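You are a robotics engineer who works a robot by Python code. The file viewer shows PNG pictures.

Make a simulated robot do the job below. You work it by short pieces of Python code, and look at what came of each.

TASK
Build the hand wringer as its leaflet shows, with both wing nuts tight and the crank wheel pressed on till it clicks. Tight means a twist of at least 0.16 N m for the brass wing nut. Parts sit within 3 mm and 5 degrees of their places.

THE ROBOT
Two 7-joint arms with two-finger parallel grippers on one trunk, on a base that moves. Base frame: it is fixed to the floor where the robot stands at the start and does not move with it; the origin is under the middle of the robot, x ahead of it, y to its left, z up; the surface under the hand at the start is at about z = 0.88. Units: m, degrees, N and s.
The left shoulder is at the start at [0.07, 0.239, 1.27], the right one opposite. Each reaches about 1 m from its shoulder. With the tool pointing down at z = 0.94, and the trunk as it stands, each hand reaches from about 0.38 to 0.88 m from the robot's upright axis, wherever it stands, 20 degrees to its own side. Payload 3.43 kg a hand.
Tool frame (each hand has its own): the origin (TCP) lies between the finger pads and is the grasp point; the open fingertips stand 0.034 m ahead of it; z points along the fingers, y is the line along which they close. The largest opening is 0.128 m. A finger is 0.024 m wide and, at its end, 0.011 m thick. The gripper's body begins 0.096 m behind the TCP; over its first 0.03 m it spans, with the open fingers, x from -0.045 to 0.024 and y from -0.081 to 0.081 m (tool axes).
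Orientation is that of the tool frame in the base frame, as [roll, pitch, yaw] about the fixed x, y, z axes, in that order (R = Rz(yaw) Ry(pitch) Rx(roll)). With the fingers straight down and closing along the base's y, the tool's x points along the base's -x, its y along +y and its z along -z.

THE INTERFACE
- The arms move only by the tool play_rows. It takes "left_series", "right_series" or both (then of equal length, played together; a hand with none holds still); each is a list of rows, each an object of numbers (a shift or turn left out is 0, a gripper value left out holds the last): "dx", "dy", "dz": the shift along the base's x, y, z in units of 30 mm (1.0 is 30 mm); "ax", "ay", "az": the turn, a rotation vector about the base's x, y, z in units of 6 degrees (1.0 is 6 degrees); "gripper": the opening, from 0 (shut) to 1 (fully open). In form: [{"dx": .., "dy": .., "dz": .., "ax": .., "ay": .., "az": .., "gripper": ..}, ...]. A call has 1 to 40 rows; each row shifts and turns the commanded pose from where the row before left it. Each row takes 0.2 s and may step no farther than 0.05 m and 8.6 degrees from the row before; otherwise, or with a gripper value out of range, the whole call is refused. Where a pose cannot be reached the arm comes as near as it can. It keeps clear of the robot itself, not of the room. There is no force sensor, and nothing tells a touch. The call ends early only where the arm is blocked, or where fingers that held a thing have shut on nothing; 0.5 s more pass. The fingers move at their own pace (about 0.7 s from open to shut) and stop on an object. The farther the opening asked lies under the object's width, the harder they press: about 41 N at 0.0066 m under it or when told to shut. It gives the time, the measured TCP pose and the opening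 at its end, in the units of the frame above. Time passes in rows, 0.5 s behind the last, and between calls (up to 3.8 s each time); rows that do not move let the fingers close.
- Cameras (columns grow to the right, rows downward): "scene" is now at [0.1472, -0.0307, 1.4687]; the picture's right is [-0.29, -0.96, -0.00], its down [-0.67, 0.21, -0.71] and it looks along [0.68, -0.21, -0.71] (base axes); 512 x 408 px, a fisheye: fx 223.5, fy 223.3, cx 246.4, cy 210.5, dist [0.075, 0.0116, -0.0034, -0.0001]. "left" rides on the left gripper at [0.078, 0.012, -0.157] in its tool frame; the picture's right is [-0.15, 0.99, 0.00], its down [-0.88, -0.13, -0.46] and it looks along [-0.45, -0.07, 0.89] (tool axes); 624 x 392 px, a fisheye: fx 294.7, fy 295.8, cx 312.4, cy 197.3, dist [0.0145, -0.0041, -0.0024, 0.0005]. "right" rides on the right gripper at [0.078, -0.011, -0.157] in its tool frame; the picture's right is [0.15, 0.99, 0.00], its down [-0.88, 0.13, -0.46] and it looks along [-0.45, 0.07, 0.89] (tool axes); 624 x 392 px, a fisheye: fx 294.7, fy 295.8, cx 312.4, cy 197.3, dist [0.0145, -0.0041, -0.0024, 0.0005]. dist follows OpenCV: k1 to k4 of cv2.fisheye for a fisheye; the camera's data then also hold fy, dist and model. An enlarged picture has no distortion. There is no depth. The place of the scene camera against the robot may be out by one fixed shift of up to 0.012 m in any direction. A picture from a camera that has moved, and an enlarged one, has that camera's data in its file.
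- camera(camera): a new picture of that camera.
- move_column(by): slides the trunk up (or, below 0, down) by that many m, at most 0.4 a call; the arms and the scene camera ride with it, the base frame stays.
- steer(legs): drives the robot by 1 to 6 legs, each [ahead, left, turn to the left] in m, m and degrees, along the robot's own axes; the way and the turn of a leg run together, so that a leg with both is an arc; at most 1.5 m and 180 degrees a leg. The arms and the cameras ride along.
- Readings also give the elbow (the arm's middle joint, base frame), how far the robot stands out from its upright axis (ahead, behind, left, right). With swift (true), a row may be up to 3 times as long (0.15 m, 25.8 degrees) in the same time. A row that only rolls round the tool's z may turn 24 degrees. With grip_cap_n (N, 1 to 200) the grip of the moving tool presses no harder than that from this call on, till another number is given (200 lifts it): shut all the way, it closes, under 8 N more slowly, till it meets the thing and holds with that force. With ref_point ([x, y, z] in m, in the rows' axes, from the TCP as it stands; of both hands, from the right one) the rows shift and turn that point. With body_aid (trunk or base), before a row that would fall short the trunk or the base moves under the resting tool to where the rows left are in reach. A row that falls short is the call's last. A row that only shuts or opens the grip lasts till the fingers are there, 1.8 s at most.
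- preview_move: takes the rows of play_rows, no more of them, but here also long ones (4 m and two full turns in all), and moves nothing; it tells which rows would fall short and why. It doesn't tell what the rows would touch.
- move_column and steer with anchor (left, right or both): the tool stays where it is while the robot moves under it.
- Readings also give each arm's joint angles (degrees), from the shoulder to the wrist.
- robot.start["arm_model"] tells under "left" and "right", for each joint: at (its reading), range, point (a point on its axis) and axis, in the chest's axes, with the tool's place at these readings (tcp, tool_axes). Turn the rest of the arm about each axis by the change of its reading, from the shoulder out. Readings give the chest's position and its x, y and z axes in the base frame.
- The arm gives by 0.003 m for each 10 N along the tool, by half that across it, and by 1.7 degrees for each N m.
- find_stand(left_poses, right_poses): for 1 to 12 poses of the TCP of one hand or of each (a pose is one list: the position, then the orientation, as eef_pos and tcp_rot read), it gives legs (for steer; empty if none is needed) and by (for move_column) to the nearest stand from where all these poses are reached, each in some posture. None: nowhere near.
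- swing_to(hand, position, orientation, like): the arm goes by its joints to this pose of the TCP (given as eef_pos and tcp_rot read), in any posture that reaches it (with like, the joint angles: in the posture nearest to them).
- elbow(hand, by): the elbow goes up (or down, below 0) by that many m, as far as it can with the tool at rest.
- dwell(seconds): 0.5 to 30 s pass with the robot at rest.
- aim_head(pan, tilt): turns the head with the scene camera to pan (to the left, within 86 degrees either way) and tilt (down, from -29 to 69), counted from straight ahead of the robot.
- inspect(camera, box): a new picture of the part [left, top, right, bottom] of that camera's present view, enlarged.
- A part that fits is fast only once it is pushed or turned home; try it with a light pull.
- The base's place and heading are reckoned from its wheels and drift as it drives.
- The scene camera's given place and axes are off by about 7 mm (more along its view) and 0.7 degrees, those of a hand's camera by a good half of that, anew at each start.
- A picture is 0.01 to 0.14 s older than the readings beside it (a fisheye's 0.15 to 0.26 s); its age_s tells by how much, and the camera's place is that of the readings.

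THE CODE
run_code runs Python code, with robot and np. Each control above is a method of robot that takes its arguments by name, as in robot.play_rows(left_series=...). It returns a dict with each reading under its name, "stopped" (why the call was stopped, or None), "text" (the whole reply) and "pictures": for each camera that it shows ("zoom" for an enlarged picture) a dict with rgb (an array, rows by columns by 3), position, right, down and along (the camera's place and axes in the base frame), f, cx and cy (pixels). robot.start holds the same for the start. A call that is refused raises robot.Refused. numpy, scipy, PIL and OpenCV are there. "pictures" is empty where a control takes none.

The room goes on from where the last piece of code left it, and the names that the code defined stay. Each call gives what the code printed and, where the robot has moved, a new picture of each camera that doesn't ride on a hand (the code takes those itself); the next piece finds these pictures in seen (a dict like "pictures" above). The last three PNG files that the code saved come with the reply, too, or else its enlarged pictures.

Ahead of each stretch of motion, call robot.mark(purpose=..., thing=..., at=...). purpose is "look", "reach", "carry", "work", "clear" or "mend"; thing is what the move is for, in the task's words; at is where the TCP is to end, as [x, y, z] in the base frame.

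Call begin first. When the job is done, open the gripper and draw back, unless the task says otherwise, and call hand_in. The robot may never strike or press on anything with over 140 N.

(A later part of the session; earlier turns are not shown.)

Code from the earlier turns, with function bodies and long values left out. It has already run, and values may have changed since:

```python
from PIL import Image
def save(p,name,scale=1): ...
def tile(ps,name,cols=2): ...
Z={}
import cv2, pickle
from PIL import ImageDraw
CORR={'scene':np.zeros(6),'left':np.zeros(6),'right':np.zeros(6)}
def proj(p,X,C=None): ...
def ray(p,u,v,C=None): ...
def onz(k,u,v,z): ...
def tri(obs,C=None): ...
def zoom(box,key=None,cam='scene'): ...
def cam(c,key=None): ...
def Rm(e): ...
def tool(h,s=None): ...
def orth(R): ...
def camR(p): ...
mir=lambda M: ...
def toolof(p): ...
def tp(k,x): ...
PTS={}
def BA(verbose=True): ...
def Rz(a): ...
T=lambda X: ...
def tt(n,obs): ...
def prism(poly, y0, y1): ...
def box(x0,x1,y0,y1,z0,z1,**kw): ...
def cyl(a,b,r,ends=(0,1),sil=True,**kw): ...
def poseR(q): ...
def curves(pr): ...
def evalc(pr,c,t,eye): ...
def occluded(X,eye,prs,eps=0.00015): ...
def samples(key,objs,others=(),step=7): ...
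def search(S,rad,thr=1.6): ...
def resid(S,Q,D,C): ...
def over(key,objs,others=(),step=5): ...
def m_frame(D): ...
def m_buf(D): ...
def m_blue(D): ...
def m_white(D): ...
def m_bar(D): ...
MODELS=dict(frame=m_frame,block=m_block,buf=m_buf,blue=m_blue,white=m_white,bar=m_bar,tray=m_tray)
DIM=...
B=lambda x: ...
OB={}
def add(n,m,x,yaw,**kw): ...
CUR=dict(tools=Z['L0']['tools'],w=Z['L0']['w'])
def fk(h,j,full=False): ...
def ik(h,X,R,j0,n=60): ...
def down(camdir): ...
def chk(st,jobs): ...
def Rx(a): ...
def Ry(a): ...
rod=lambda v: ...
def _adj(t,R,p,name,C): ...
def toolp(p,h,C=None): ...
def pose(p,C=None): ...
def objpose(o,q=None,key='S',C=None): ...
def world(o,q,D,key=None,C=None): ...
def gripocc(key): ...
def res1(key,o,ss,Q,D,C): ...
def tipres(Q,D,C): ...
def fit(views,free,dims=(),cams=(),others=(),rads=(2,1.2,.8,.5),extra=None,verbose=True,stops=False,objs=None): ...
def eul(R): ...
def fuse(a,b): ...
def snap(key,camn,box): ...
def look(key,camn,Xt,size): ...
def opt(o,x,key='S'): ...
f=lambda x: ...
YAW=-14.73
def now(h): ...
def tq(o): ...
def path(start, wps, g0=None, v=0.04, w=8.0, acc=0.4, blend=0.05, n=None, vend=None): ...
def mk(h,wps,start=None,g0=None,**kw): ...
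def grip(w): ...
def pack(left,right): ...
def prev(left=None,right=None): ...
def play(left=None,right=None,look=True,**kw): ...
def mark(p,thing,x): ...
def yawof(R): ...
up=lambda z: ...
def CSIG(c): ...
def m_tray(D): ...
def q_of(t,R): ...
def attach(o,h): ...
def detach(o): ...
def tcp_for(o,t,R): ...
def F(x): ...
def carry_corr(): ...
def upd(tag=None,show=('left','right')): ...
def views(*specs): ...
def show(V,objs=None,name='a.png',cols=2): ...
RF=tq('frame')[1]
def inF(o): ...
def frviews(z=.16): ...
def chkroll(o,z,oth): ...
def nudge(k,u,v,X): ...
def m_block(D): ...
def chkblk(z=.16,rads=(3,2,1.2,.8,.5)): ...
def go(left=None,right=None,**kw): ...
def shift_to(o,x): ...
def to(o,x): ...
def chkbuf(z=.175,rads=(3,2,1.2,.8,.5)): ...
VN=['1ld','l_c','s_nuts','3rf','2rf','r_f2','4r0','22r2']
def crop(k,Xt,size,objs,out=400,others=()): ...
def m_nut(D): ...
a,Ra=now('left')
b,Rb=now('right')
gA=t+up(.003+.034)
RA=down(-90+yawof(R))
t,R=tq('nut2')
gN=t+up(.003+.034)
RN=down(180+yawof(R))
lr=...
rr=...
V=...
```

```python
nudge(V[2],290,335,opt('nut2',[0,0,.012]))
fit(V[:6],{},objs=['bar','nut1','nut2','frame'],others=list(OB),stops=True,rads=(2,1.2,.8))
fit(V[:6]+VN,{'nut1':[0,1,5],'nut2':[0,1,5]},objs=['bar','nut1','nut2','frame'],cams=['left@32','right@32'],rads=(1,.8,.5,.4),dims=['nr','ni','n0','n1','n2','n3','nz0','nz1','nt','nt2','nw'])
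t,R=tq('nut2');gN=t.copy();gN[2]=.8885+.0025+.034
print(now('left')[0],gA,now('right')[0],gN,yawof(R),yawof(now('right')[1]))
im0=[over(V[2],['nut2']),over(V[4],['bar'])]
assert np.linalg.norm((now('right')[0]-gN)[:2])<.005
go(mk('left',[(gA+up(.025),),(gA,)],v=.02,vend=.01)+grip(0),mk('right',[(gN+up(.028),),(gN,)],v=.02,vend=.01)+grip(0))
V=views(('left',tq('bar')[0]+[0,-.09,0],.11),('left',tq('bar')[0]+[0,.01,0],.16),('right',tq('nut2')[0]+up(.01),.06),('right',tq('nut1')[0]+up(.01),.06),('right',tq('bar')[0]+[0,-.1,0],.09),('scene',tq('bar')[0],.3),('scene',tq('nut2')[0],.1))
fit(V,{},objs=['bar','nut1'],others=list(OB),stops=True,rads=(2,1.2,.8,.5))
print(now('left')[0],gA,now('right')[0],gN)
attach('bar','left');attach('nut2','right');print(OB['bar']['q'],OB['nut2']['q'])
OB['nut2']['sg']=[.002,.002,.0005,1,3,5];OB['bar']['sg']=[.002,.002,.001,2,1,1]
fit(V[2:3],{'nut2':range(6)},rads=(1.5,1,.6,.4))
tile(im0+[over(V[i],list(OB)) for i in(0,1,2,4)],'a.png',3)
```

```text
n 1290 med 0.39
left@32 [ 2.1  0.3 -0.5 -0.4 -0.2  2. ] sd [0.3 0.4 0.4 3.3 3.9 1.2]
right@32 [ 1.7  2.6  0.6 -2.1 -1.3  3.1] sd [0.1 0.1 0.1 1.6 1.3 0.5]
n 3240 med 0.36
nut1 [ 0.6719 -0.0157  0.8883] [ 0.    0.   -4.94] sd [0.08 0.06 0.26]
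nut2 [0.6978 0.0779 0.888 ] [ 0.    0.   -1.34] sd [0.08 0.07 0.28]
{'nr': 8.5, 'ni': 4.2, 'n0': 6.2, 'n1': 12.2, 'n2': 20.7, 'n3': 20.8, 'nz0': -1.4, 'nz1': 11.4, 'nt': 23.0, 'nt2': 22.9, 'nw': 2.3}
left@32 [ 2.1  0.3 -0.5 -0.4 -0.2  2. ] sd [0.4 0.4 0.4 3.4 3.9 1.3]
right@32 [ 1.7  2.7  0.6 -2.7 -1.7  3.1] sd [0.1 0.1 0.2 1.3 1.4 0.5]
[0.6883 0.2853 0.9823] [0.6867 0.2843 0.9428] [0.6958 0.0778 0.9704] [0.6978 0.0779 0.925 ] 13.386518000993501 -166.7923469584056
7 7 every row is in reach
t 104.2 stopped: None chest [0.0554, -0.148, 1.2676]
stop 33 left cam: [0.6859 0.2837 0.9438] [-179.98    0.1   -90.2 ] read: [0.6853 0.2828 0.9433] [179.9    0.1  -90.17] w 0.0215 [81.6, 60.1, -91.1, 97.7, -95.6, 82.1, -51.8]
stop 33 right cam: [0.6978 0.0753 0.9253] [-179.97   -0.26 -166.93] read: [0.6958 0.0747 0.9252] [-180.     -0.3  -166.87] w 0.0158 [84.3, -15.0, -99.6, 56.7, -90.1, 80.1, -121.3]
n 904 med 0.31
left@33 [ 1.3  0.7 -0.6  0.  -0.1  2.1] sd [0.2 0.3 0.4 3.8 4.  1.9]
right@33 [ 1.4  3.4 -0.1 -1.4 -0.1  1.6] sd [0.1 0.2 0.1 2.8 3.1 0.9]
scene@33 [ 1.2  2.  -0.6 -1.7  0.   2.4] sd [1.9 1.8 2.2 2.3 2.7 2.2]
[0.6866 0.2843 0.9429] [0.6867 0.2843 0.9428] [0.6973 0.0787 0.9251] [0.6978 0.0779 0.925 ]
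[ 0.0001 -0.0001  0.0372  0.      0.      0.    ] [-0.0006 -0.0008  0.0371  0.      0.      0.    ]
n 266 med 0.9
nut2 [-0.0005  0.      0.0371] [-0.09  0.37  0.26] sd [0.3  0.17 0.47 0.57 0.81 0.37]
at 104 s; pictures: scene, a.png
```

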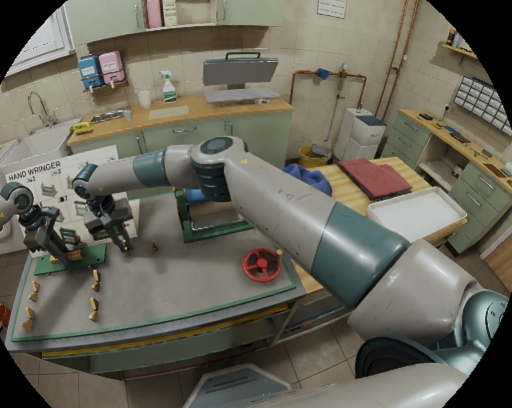

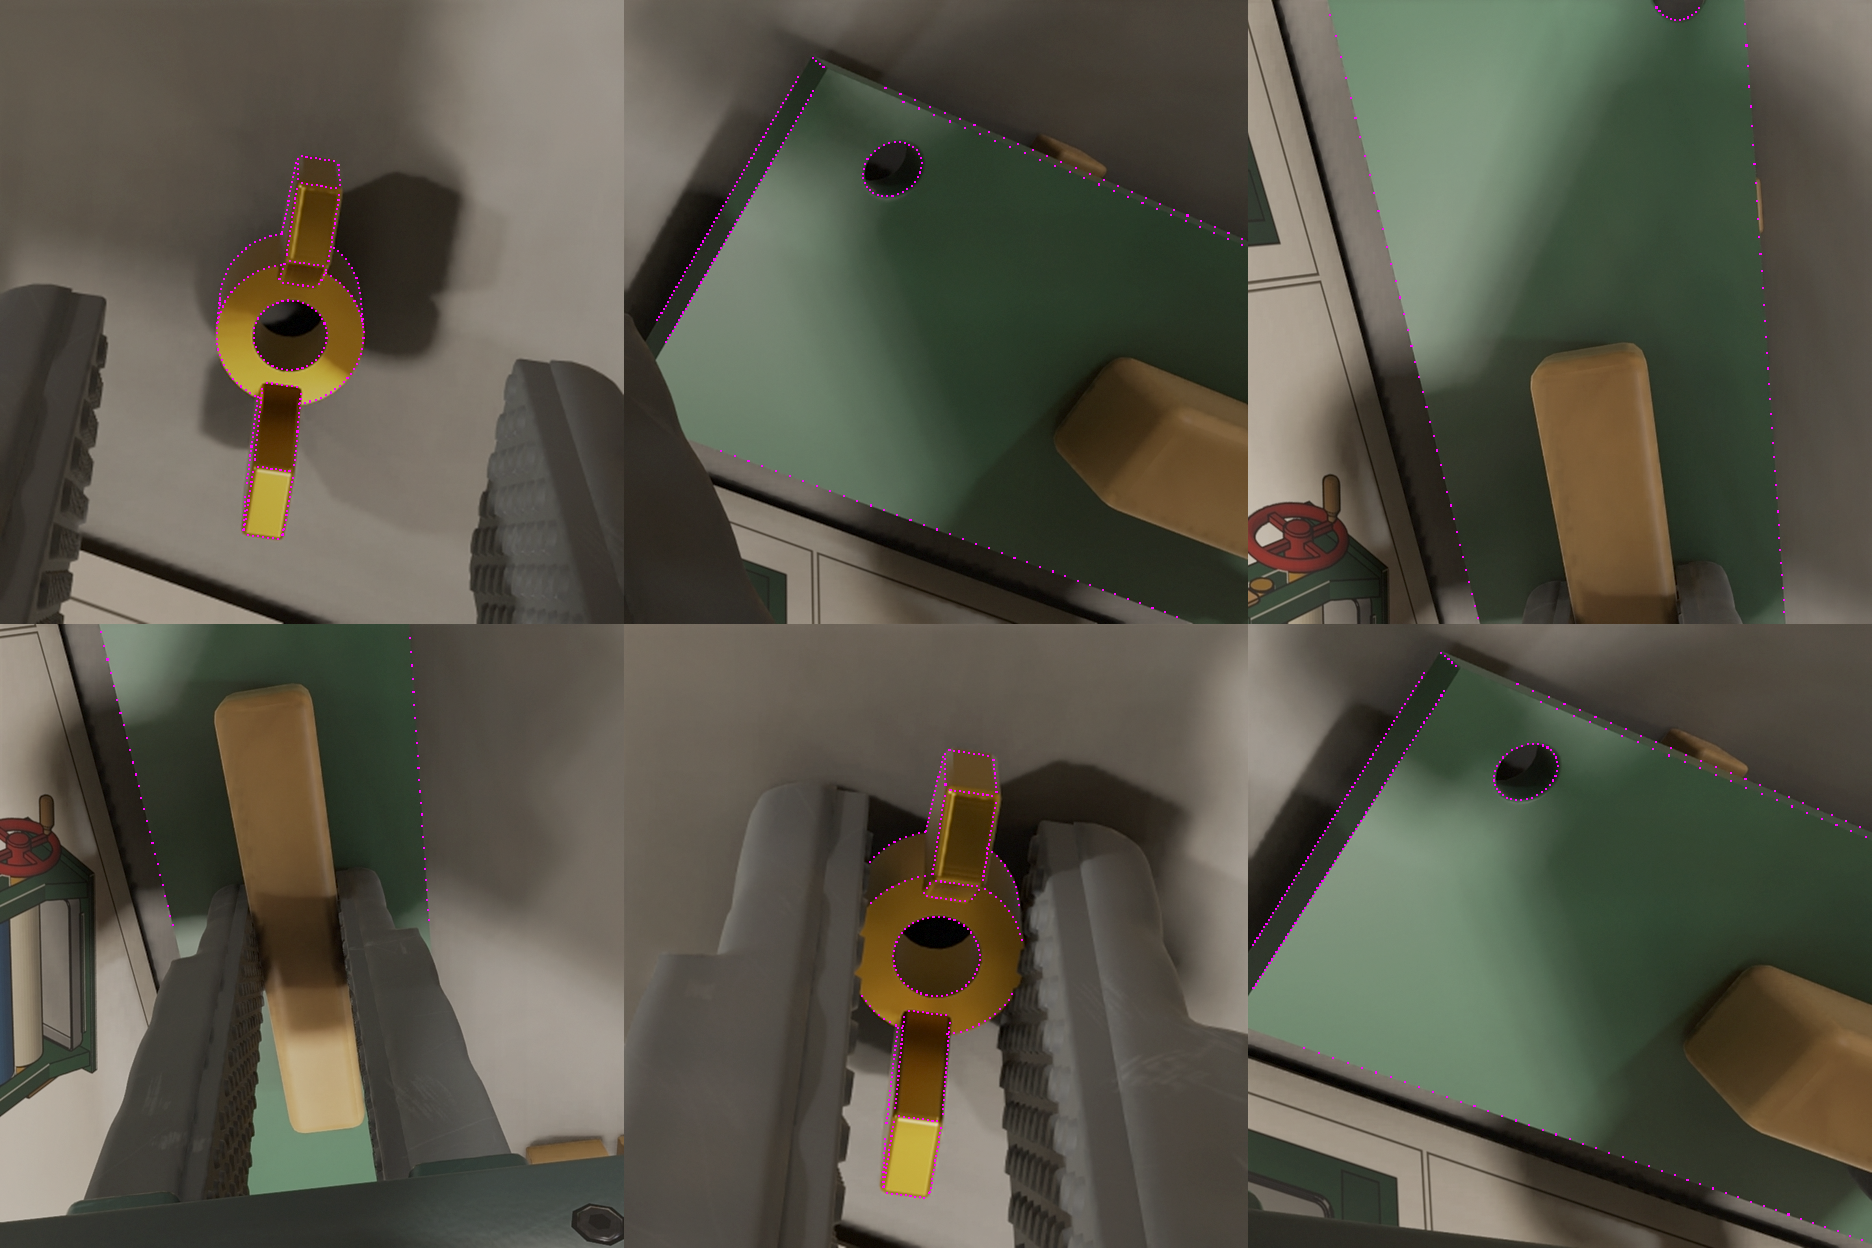

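```python
a,Ra=now('left');b,Rb=now('right')
W2=np.array([.745,-.50,1.08])
mark('carry','wing nut',W2)
rr=mk('right',[(b+[-.005,0,.07],),([.61,-.05,1.09],),([.6,-.40,1.09],),([.66,-.5,1.085],),(W2,down(195))],v=.045,blend=.06)
lr=mk('left',[(a+up(.012),)],v=.006)
lr=[dict(dx=0.)]*(len(rr)-len(lr))+lr
go(lr,rr)
V=views(('left',tq('bar')[0]+[0,-.09,0],.11),('left',tq('bar')[0]+[0,.01,0],.16),('scene',tq('bar')[0]+[0,.09,0],.16),('scene',tq('bar')[0]+[0,-.09,0],.16),('right',tq('nut2')[0]+up(.01),.06),('right',F([0,-.115,.17]),.1))
fit(V,{'bar':range(6),'nut2':range(6)},rads=(3,2,1.5,1,.6,.4))
show(V,cols=3)
```

```text
20 20 every row is in reach
t 109.3 stopped: None chest [0.0563, -0.1498, 1.2687]
stop 34 left cam: [0.6862 0.2825 0.9548] [-179.98    0.05  -90.15] read: [0.6847 0.2813 0.9557] [179.9    0.1  -90.17] w 0.0215 [82.3, 60.2, -90.6, 97.8, -95.0, 83.1, -52.0]
stop 34 right cam: [ 0.7458 -0.5038  1.0801] [-179.94    0.12 -165.29] read: [ 0.7444 -0.503   1.0809] [-179.8     0.   -165.27] w 0.0158 [97.4, 50.1, -93.9, 87.6, -85.5, 91.8, -157.7]
n 707 med 0.36
bar [-0.0004 -0.0002  0.0368] [-0.02  0.26 -0.2 ] sd [0.17 0.1  0.16 0.07 0.25 0.08]
nut2 [-0.0006 -0.      0.037 ] [ 0.11  0.03 -0.25] sd [0.3  0.17 0.47 0.53 0.79 0.32]
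at 109 s; pictures: scene, a.png
```

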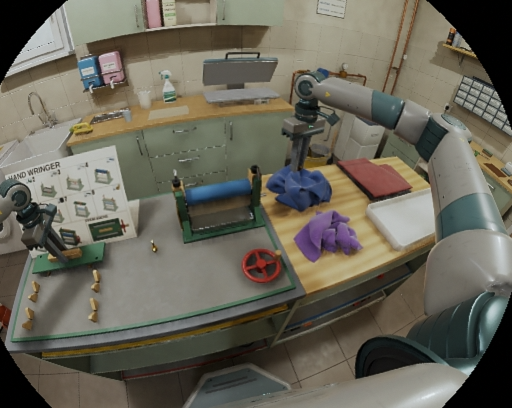

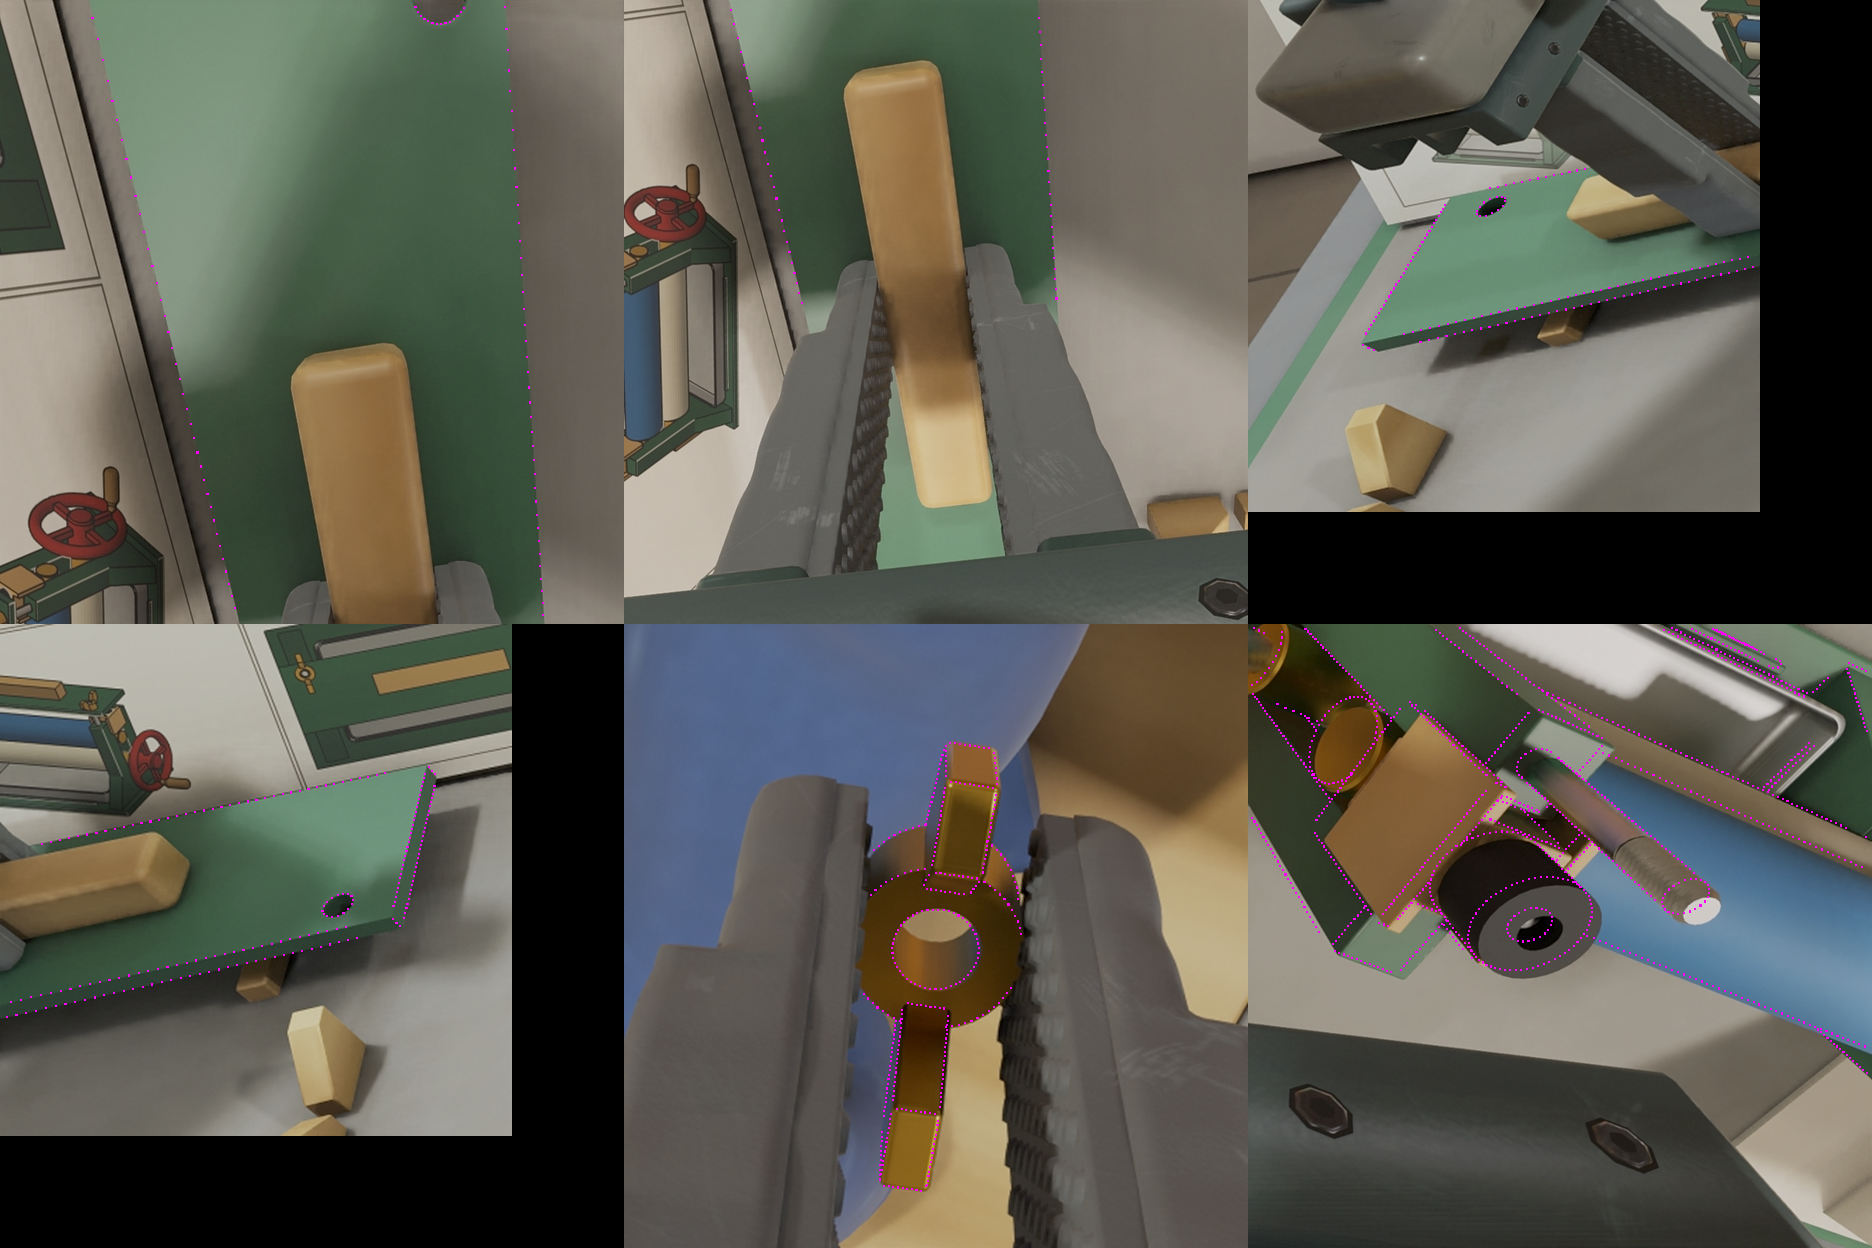

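```python
nudge(V[5],291,309,opt('bufR',[0,0,.016]))
VV=V[5:]+views(('right',F([0,-.115,.06]),.15),('right',F([0,.1,.12]),.16))
fit(VV,{},objs=['frame','blk2','bufR','white','blue'],others=list(OB),stops=True,rads=(2,1.2,.8,.5))
t,d=ray(Z[V[5]],454,286);S=opt('frame',[-.025,-.115,0]);s=((S-t)[:2]@d[:2])/(d[:2]@d[:2]);print('stud top',T(t+s*d)-F([0,0,0]))
p,R=tcp_for('bar',F([0,0,.220]),RF);p0,_=now('left')
mark('carry','top bar',p-up(.033))
lr=mk('left',[(p0+[-.005,0,.06],),([.63,.06,p[2]+.02],),([.68,-.17,p[2]+.03],R),(p+up(.028),R),(p,R)],v=.035,acc=.2,vend=.012)
go(lr)
CORR['left@'+CUR['stop']]=CORR['left@18'].copy()
def chkbar(z=.2,rads=(3,2,1.2,.8,.5)):
    V=views(('left',F([0,-.1,z]),.11),('right',F([0,-.115,z-.01]),.1),('scene',F([0,.115,z-.01]),.13),('scene',F([0,-.115,z-.01]),.13),('left',F([-.06,-.07,.02]),.16),('left',F([.06,-.07,.02]),.16),('left',F([0,.01,z]),.16),('right',F([0,-.115,.06]),.15),('right',F([0,.1,.15]),.16),('scene',F([0,0,.05]),.3))
    fit(V,{},objs=['frame','blk2','white','blue'],others=list(OB),stops=True,rads=rads,verbose=False)
    if OB['bar'].get('held'):
        fit(V,{},objs=['frame','blk2','white','blue','bar'],others=list(OB),stops=True,rads=rads,verbose=False)
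    fit(V,{'bar':range(6)},objs=['frame','blk2','white','blue','bar'],others=list(OB),stops=True,rads=(1.5,1,.6,.4))
    print(inF('bar'),[((T(opt('bar',[s*.025,s*.115,-.008]))-F([s*.025,s*.115,.198]))*1000).round(1) for s in(1,-1)])
    return V
V=chkbar(.215);show(V[:4]+[V[4],V[8]],cols=3)
```

```text
n 1989 med 0.57
right@34 [ 0.2  0.9 -0.7  0.9 -1.6  2.9] sd [0.1 0.1 0.2 0.6 0.6 0.4]
stud top [-0.0251 -0.115   0.1986]
26 0 every row is in reach
t 115.8 stopped: None chest [0.0558, -0.1526, 1.2673]
stop 35 left cam: [ 0.7427 -0.2445  1.1585] [-179.59    0.12  -90.13] read: [ 0.7401 -0.246   1.1594] [-179.6    -0.1   -90.27] w 0.0215 [100.7, -2.7, -86.3, 63.8, -82.4, 97.2, -22.6]
n 3099 med 0.34
bar [ 0.     -0.0001  0.0371] [ 0.07  0.16 -0.18] sd [0.2  0.12 0.31 0.13 0.2  0.09]
left@35 [ 1.3 -0.2 -0.3  0.8 -0.8  2.1] sd [0.2 0.3 0.4 1.9 1.3 1.9]
right@35 [ 0.5  1.6  0.1  1.  -1.7  1.7] sd [0.2 0.2 0.3 0.8 0.8 0.5]
scene@35 [0.9 1.1 0.1 0.  0.6 1.7] sd [0.9 1.2 0.8 1.3 1.5 1.6]
(array([  0.2,  -1. , 221.2]), array([ 0.03, -0.31, -0.12])) [array([ 0.5, -1.1, 15.4]), array([ 0., -1., 15.])]
at 116 s; pictures: scene, a.png
```

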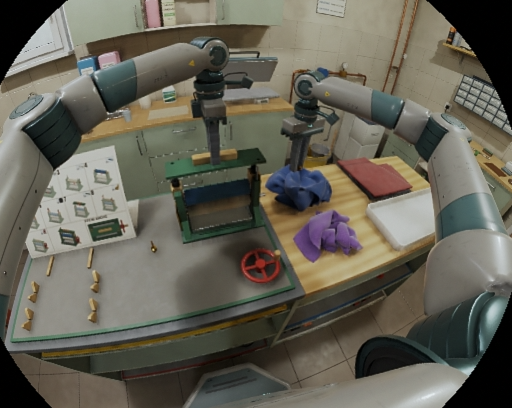

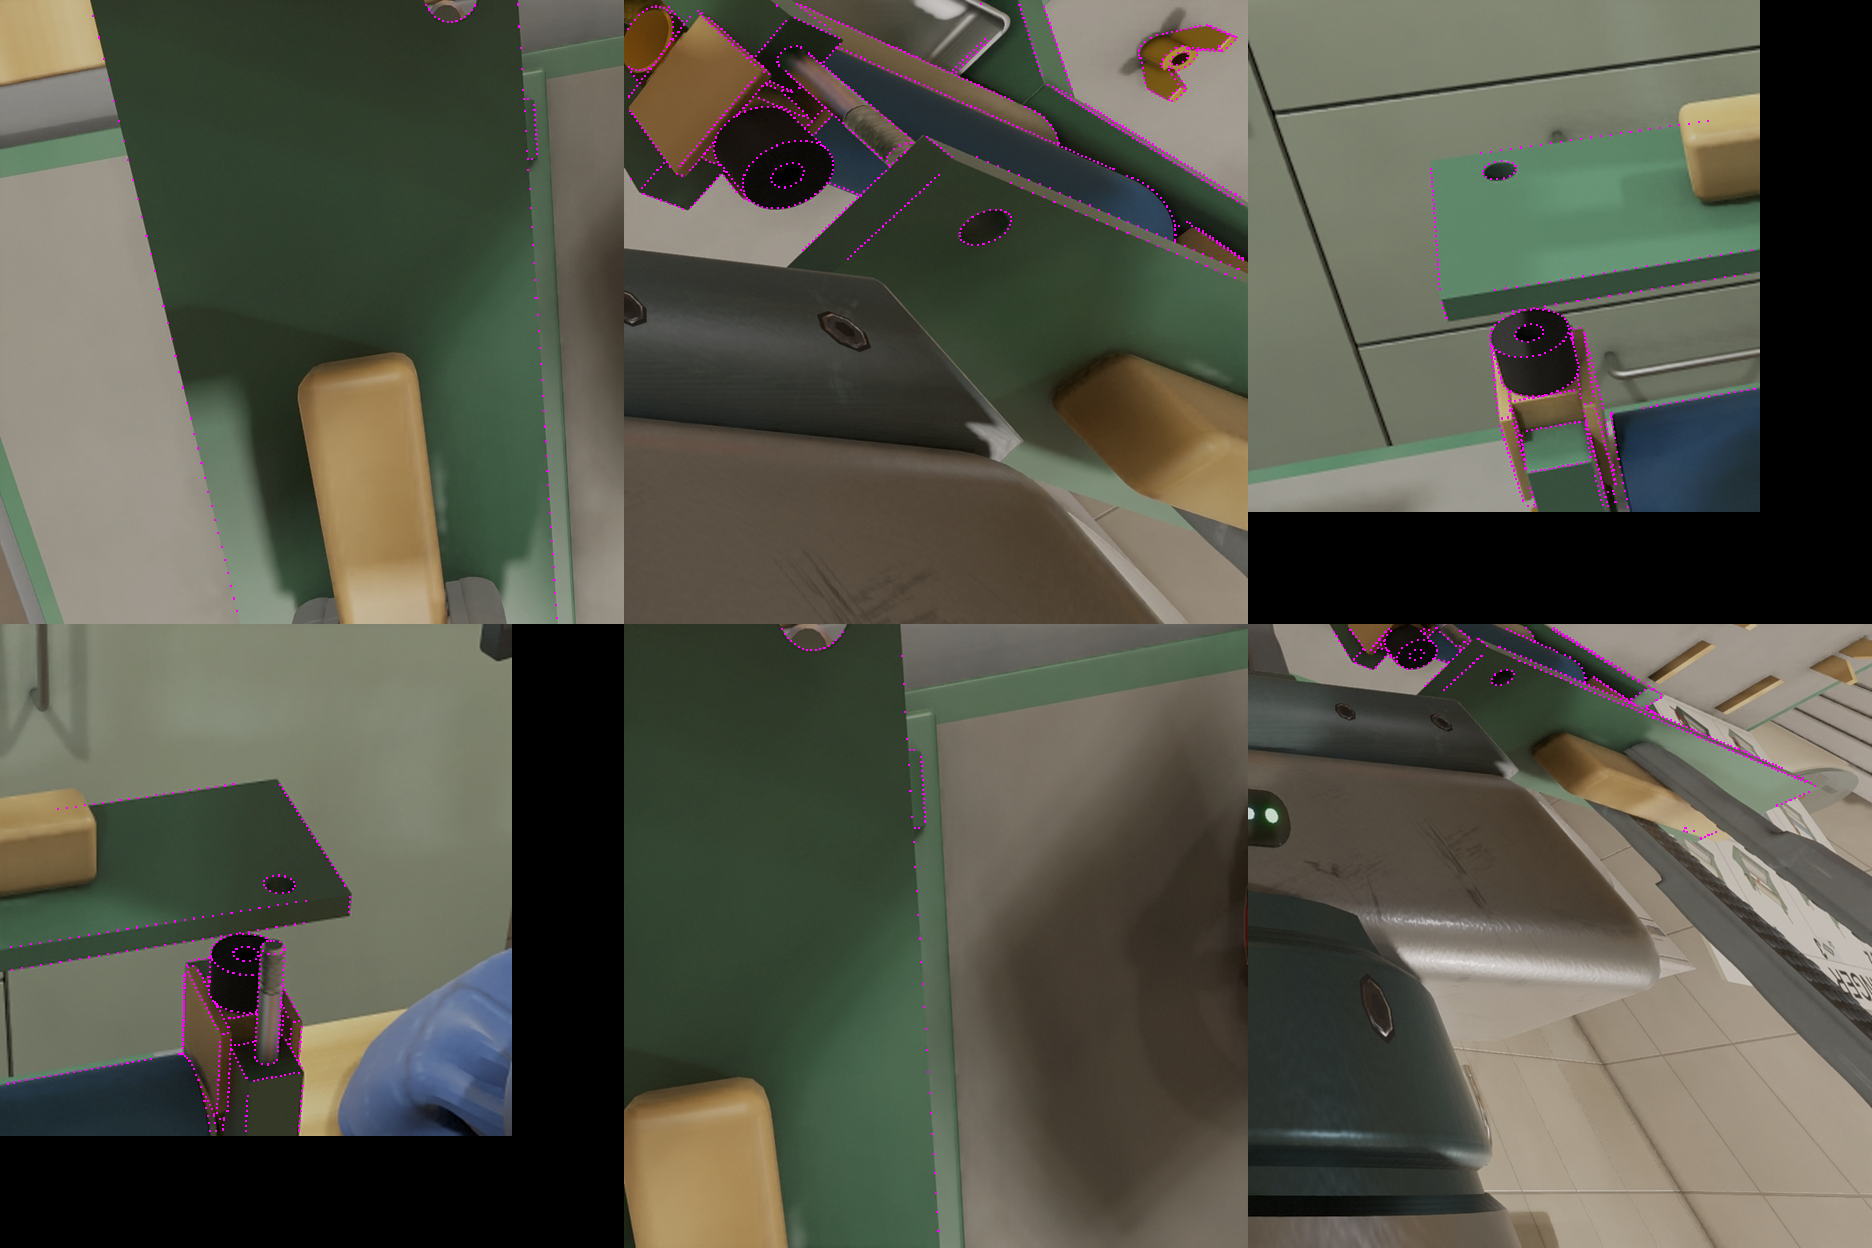

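```python
p0,_=now('left')
p=p0+[-.0001,.0005,-.021]
go(mk('left',[(p+up(.01),),(p,)],v=.006))
V=chkbar(.2,rads=(2,1.2,.8,.5))
e=inF('bar')
if e[0][2]<203 and abs(e[1][0])<.5:
    p0,_=now('left')
    go(mk('left',[(p0+[-e[0][0]*.0005,-e[0][1]*.0005,.1855-e[0][2]/1000],)],v=.005))
    V=chkbar(.19,rads=(2,1.2,.8,.5))
show(V[:4])
```

```text
6 0 every row is in reach
t 117.3 stopped: None chest [0.0559, -0.1526, 1.2673]
stop 36 left cam: [ 0.7419 -0.2433  1.137 ] [-179.56    0.09  -90.09] read: [ 0.7413 -0.2443  1.1381] [-179.7     0.    -90.07] w 0.0215 [99.2, -2.2, -87.2, 65.1, -83.4, 95.7, -22.0]
n 3155 med 0.34
bar [ 0.0004 -0.0002  0.037 ] [ 0.11  0.07 -0.21] sd [0.24 0.11 0.31 0.13 0.2  0.09]
left@36 [ 1.3  0.2  1.7  0.8 -0.8  0.8] sd [0.2 0.3 0.4 1.9 1.3 1.8]
right@36 [ 0.4  1.5  0.2  1.2 -0.7  0.9] sd [0.2 0.2 0.2 0.7 0.8 0.6]
scene@36 [ 0.2  1.1 -0.4  0.2 -0.4  1.6] sd [1.  1.2 0.9 1.3 1.6 1.6]
(array([  0.3,   0.6, 201.9]), array([ 0.11, -0.37, -0.11])) [array([ 0.6,  0.5, -3.7]), array([ 0.1,  0.6, -4.5])]
6 0 every row is in reach
t 118.9 stopped: None chest [0.0547, -0.1518, 1.2686]
stop 37 left cam: [ 0.7412 -0.2443  1.1245] [-179.2     0.05  -89.9 ] read: [ 0.7412 -0.2452  1.1247] [-179.2    -0.1   -90.07] w 0.0215 [98.2, -1.9, -87.8, 66.0, -84.3, 94.6, -21.4]
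n 3314 med 0.34
bar [0.001  0.     0.0365] [ 0.33  0.18 -0.08] sd [0.4  0.11 0.33 0.16 0.19 0.09]
left@37 [ 2.   1.3 -0.9 -1.3  3.8 -1.5] sd [0.2 0.5 0.4 2.2 1.2 1.4]
right@37 [ 0.6  1.7 -0.2  1.8 -1.1  1.2] sd [0.2 0.2 0.3 0.7 0.8 0.6]
scene@37 [ 0.6  0.9 -0.2  0.1  0.2  2.5] sd [0.9 1.2 0.9 1.3 1.6 1.6]
(array([  0.2,   0.2, 186.9]), array([ 0.07, -0.47, -0.02])) [array([  0.3,   0.2, -18.8]), array([  0.3,   0.2, -19.5])]
at 119 s; pictures: scene, a.png
```

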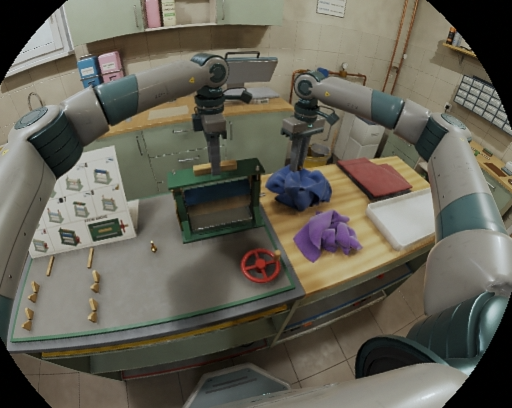

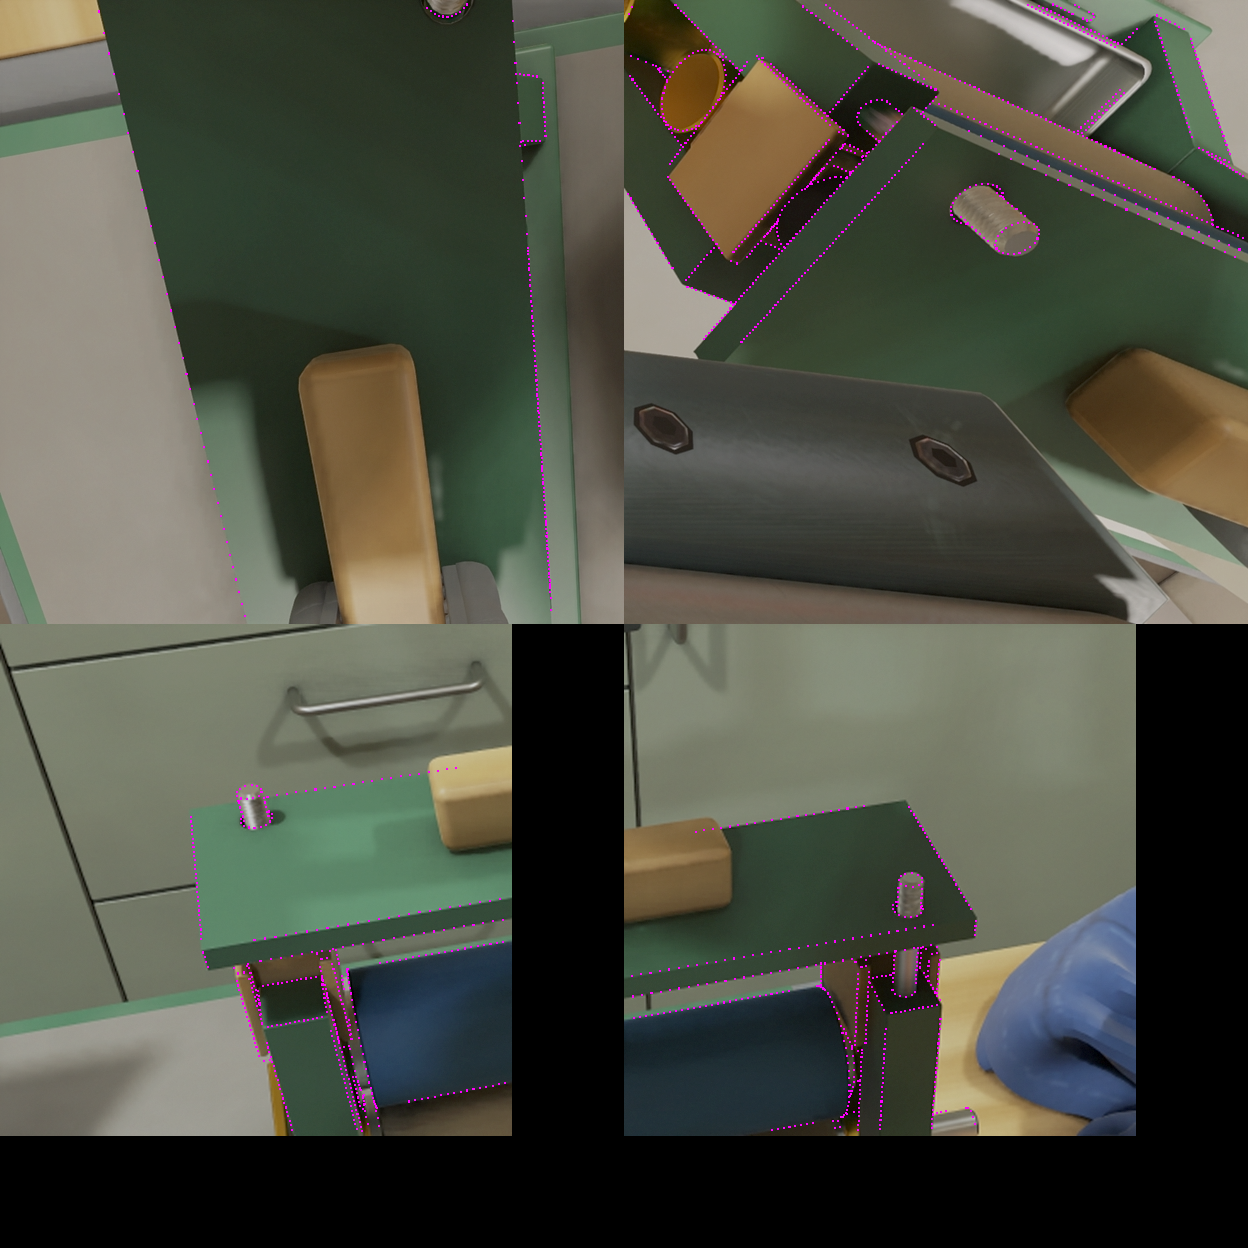

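```python
detach('bar')
a,Ra=now('left');b,Rb=now('right')
mark('clear','top bar',a+up(.05))
play(grip(.042),look=False)
t,R=tq('nut1');gN=t.copy();gN[2]=.925;RN=down(yawof(R))
SR=F([-.0251,-.1151,.1985]);SL=F([.0251,.1151,.1985])
lr=mk('left',[(a+up(.055),Ra),([.66,-.10,1.175],),([.655,0.0,1.13],RN),(gN+[-.005,.005,.1],RN),(gN+up(.04),RN)],v=.04,blend=.04)
rr=[dict(dx=0.)]*6+mk('right',[([.74,-.49,1.17],),(SR+up(.037+.04),down(212)),(SR+up(.037+.015),down(212))],v=.03,vend=.012,n=len(lr)-6)
mark('reach','second wing nut',gN)
go(lr,rr)
CORR['left@'+CUR['stop']]=CORR['left@26'].copy()
V=views(('left',tq('nut1')[0]+up(.01),.07),('left',F([-.02,.115,.07]),.16),('right',SR,.07),('right',F([-.04,-.11,.08]),.16),('right',F([0,.05,.17]),.2),('scene',SR,.12),('scene',SL,.12),('scene',F([0,0,.08]),.3))
show(V[:6],cols=3)
```

```text
t 119.5 stopped: None chest [0.0542, -0.1514, 1.2685]
21 21 every row is in reach
t 125.3 stopped: None chest [0.054, -0.1504, 1.2735]
stop 38 left cam: [ 0.6701 -0.018   0.9611] [179.86   0.39   9.87] read: [ 0.67   -0.0192  0.9619] [179.8    0.3    9.93] w 0.0417 [88.9, 30.1, -99.9, 103.7, -93.3, 80.0, 84.1]
stop 38 right cam: [ 0.7175 -0.3587  1.1513] [ 179.71    0.21 -147.87] read: [ 0.7165 -0.3584  1.1513] [ 179.7     0.1  -147.87] w 0.0158 [101.7, 39.1, -89.6, 95.1, -80.3, 96.5, -155.8]
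at 125 s; pictures: scene, a.png
```

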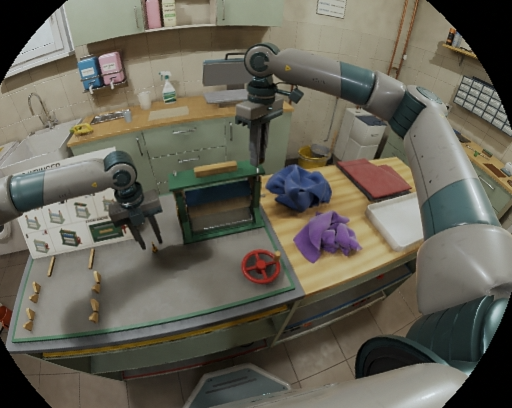

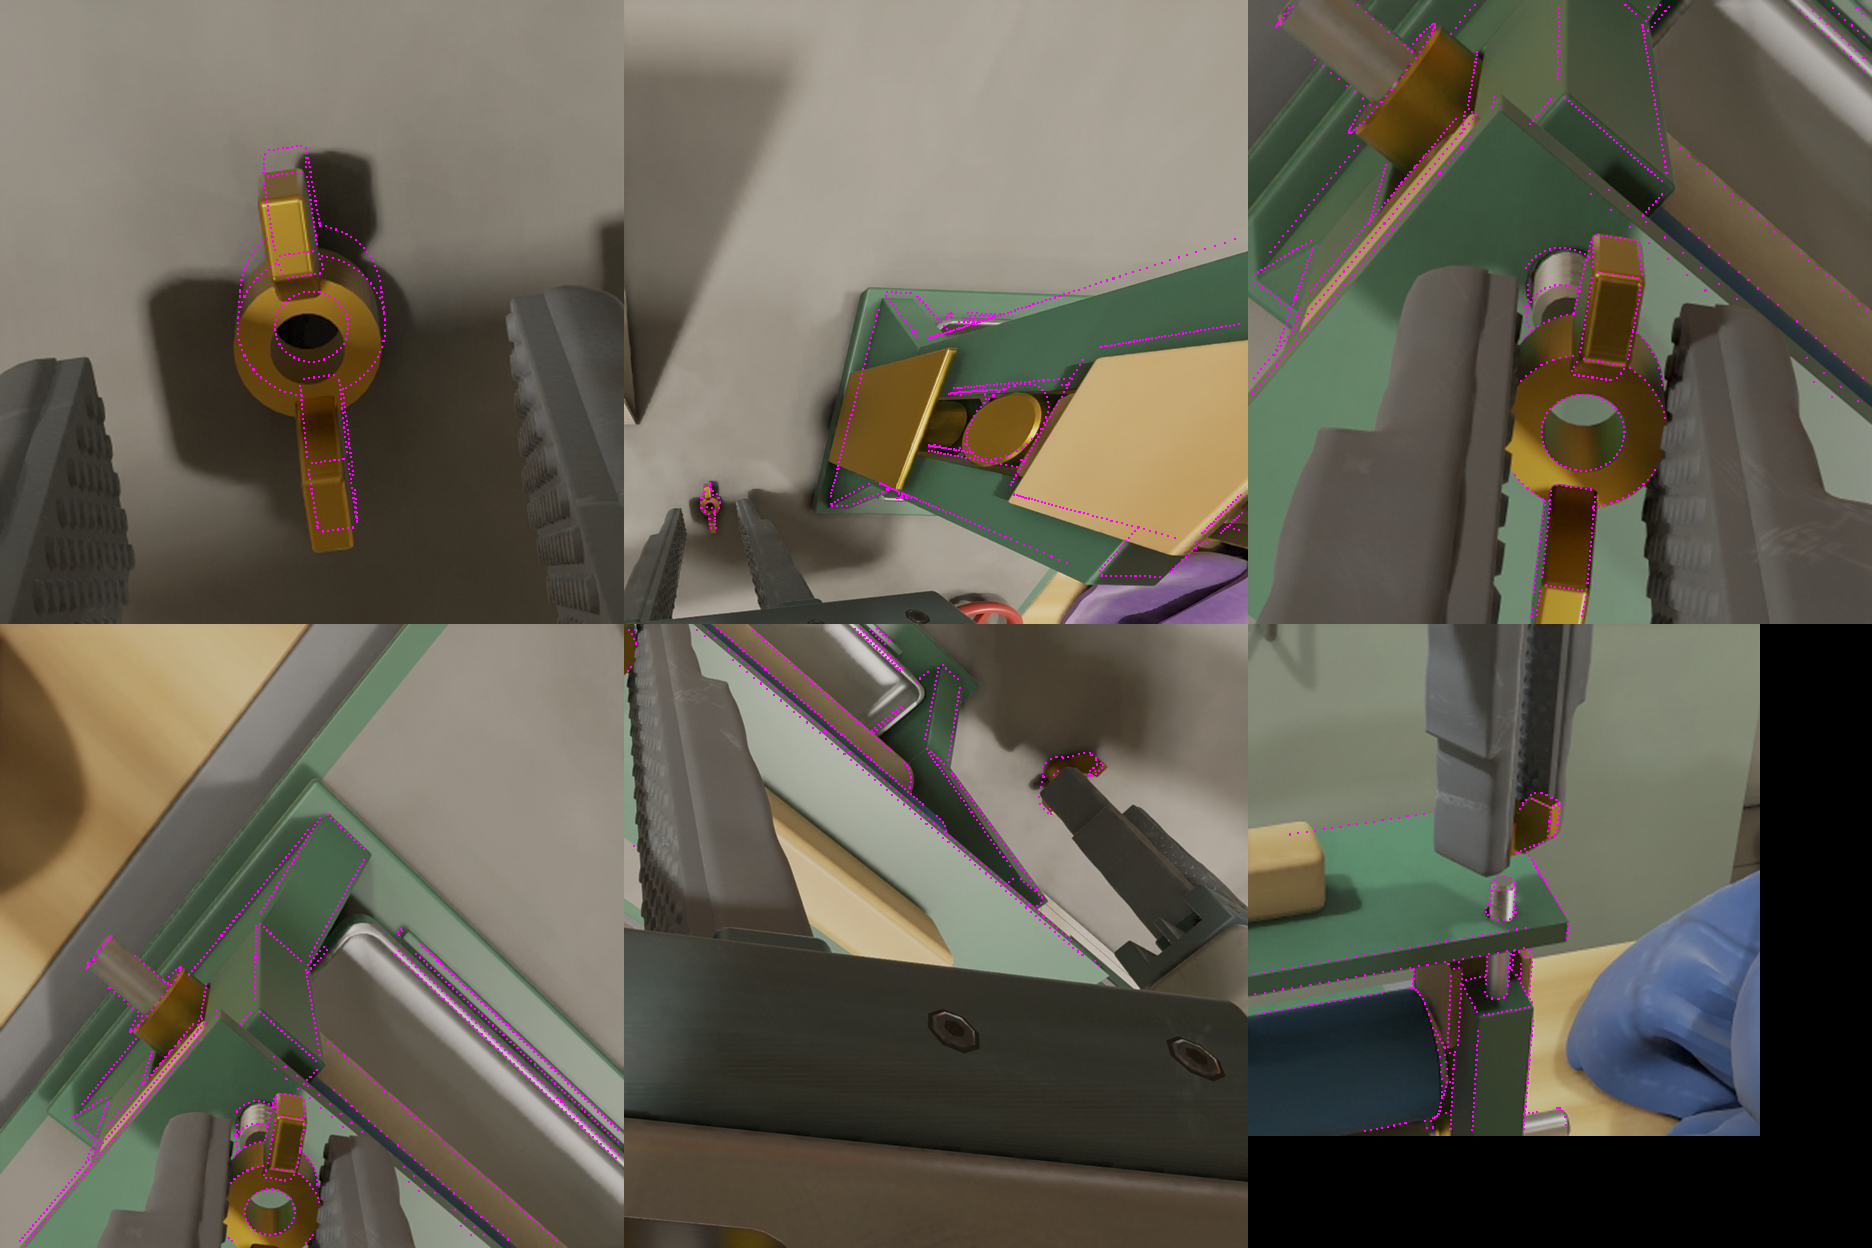

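```python
_mf=m_frame
def m_frame(D):
    P=_mf(D);P[-1]=box(-.03,.03,.131,.134,.02,.08,noedge=True);return P
MODELS['frame']=m_frame
nudge(V[0],308,349,opt('nut1',[0,0,.012]))
ASM=['frame','blk1','blk2','white','blue','bar']
fit(V,{},objs=ASM+['nut1'],others=list(OB),stops=True,rads=(2,1.2,.8),verbose=False)
OB['bar']['sg']=[.002,.002,.002,2,2,1]
fit(V,{'bar':range(6),'nut2':range(6),'nut1':[0,1,5]},objs=ASM+['nut1','nut2'],others=list(OB),stops=True,rads=(1.5,1,.6,.4))
print(inF('bar'),'nut2 rel stud',((tq('nut2')[0]-SR)*1000).round(1))
im0=[over(V[i],list(OB)) for i in(0,1,2)]
t,R=tq('nut1');gN=t.copy();gN[2]=.925;print(now('left')[0],gN)
go(mk('left',[(gN+up(.025),),(gN,)],v=.02,vend=.01)+grip(0))
V=views(('left',tq('nut1')[0]+up(.01),.06),('left',F([-.02,.125,.04]),.12),('right',tq('nut1')[0]+up(.01),.08),('scene',tq('nut1')[0]+up(.01),.08))
fit(V[:2],{},objs=ASM,others=list(OB),stops=True,rads=(2,1.2,.8,.5));print(now('left')[0],gN)
attach('nut1','left');OB['nut1']['sg']=[.002,.002,.0005,1,3,5];print(OB['nut1']['q'])
fit(V[:1],{'nut1':range(6)},rads=(1.5,1,.6,.4))
tile(im0+[over(V[i],list(OB)) for i in(0,2,3)],'a.png',3)
```

```text
n 3688 med 0.38
bar [ 0.7429 -0.2454  1.0871] [ -0.03  -0.82 -14.76] sd [0.2  0.15 0.25 0.12 0.21 0.09]
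nut2 [-0.0005 -0.      0.037 ] [-0.08  0.45 -0.77] sd [0.22 0.15 0.37 0.52 0.56 0.35]
nut1 [ 0.6717 -0.0159  0.8883] [ 0.    0.   -5.54] sd [0.36 0.35 0.42]
left@38 [ 2.9  1.6 -0.2  0.7  0.9  0.1] sd [0.3 0.3 0.3 2.2 1.7 2.7]
right@38 [ 0.7  1.  -0.5 -0.2 -3.   0.5] sd [0.3 0.2 0.4 0.9 1.1 0.7]
scene@38 [-0.4  1.5 -0.7 -1.  -1.3  2.4] sd [1.  1.2 0.9 1.3 1.6 1.7]
(array([  0. ,  -1.3, 186.8]), array([-0.03, -0.82, -0.03])) nut2 rel stud [ 0.2  2.3 15. ]
[ 0.6724 -0.0163  0.9613] [ 0.6717 -0.0159  0.925 ]
7 0 every row is in reach
t 127.6 stopped: None chest [0.0539, -0.1504, 1.2735]
stop 39 left cam: [ 0.6693 -0.0171  0.925 ] [179.91   0.41   9.99] read: [ 0.6694 -0.0179  0.9255] [180.     0.4    9.93] w 0.0157 [85.8, 29.8, -101.1, 102.4, -96.4, 77.9, 83.8]
n 365 med 0.56
left@39 [ 3.1  1.8  0.3 -0.2 -0.2  0.3] sd [0.4 0.4 0.4 2.7 2.  2.7]
[ 0.6719 -0.015   0.9256] [ 0.6717 -0.0159  0.925 ]
[-0.0001  0.0009  0.0373  0.      0.      0.    ]
n 274 med 0.86
nut1 [-0.     -0.0001  0.0372] [ 0.15 -0.2   0.08] sd [0.28 0.16 0.47 0.55 0.75 0.35]
at 128 s; pictures: scene, a.png
```

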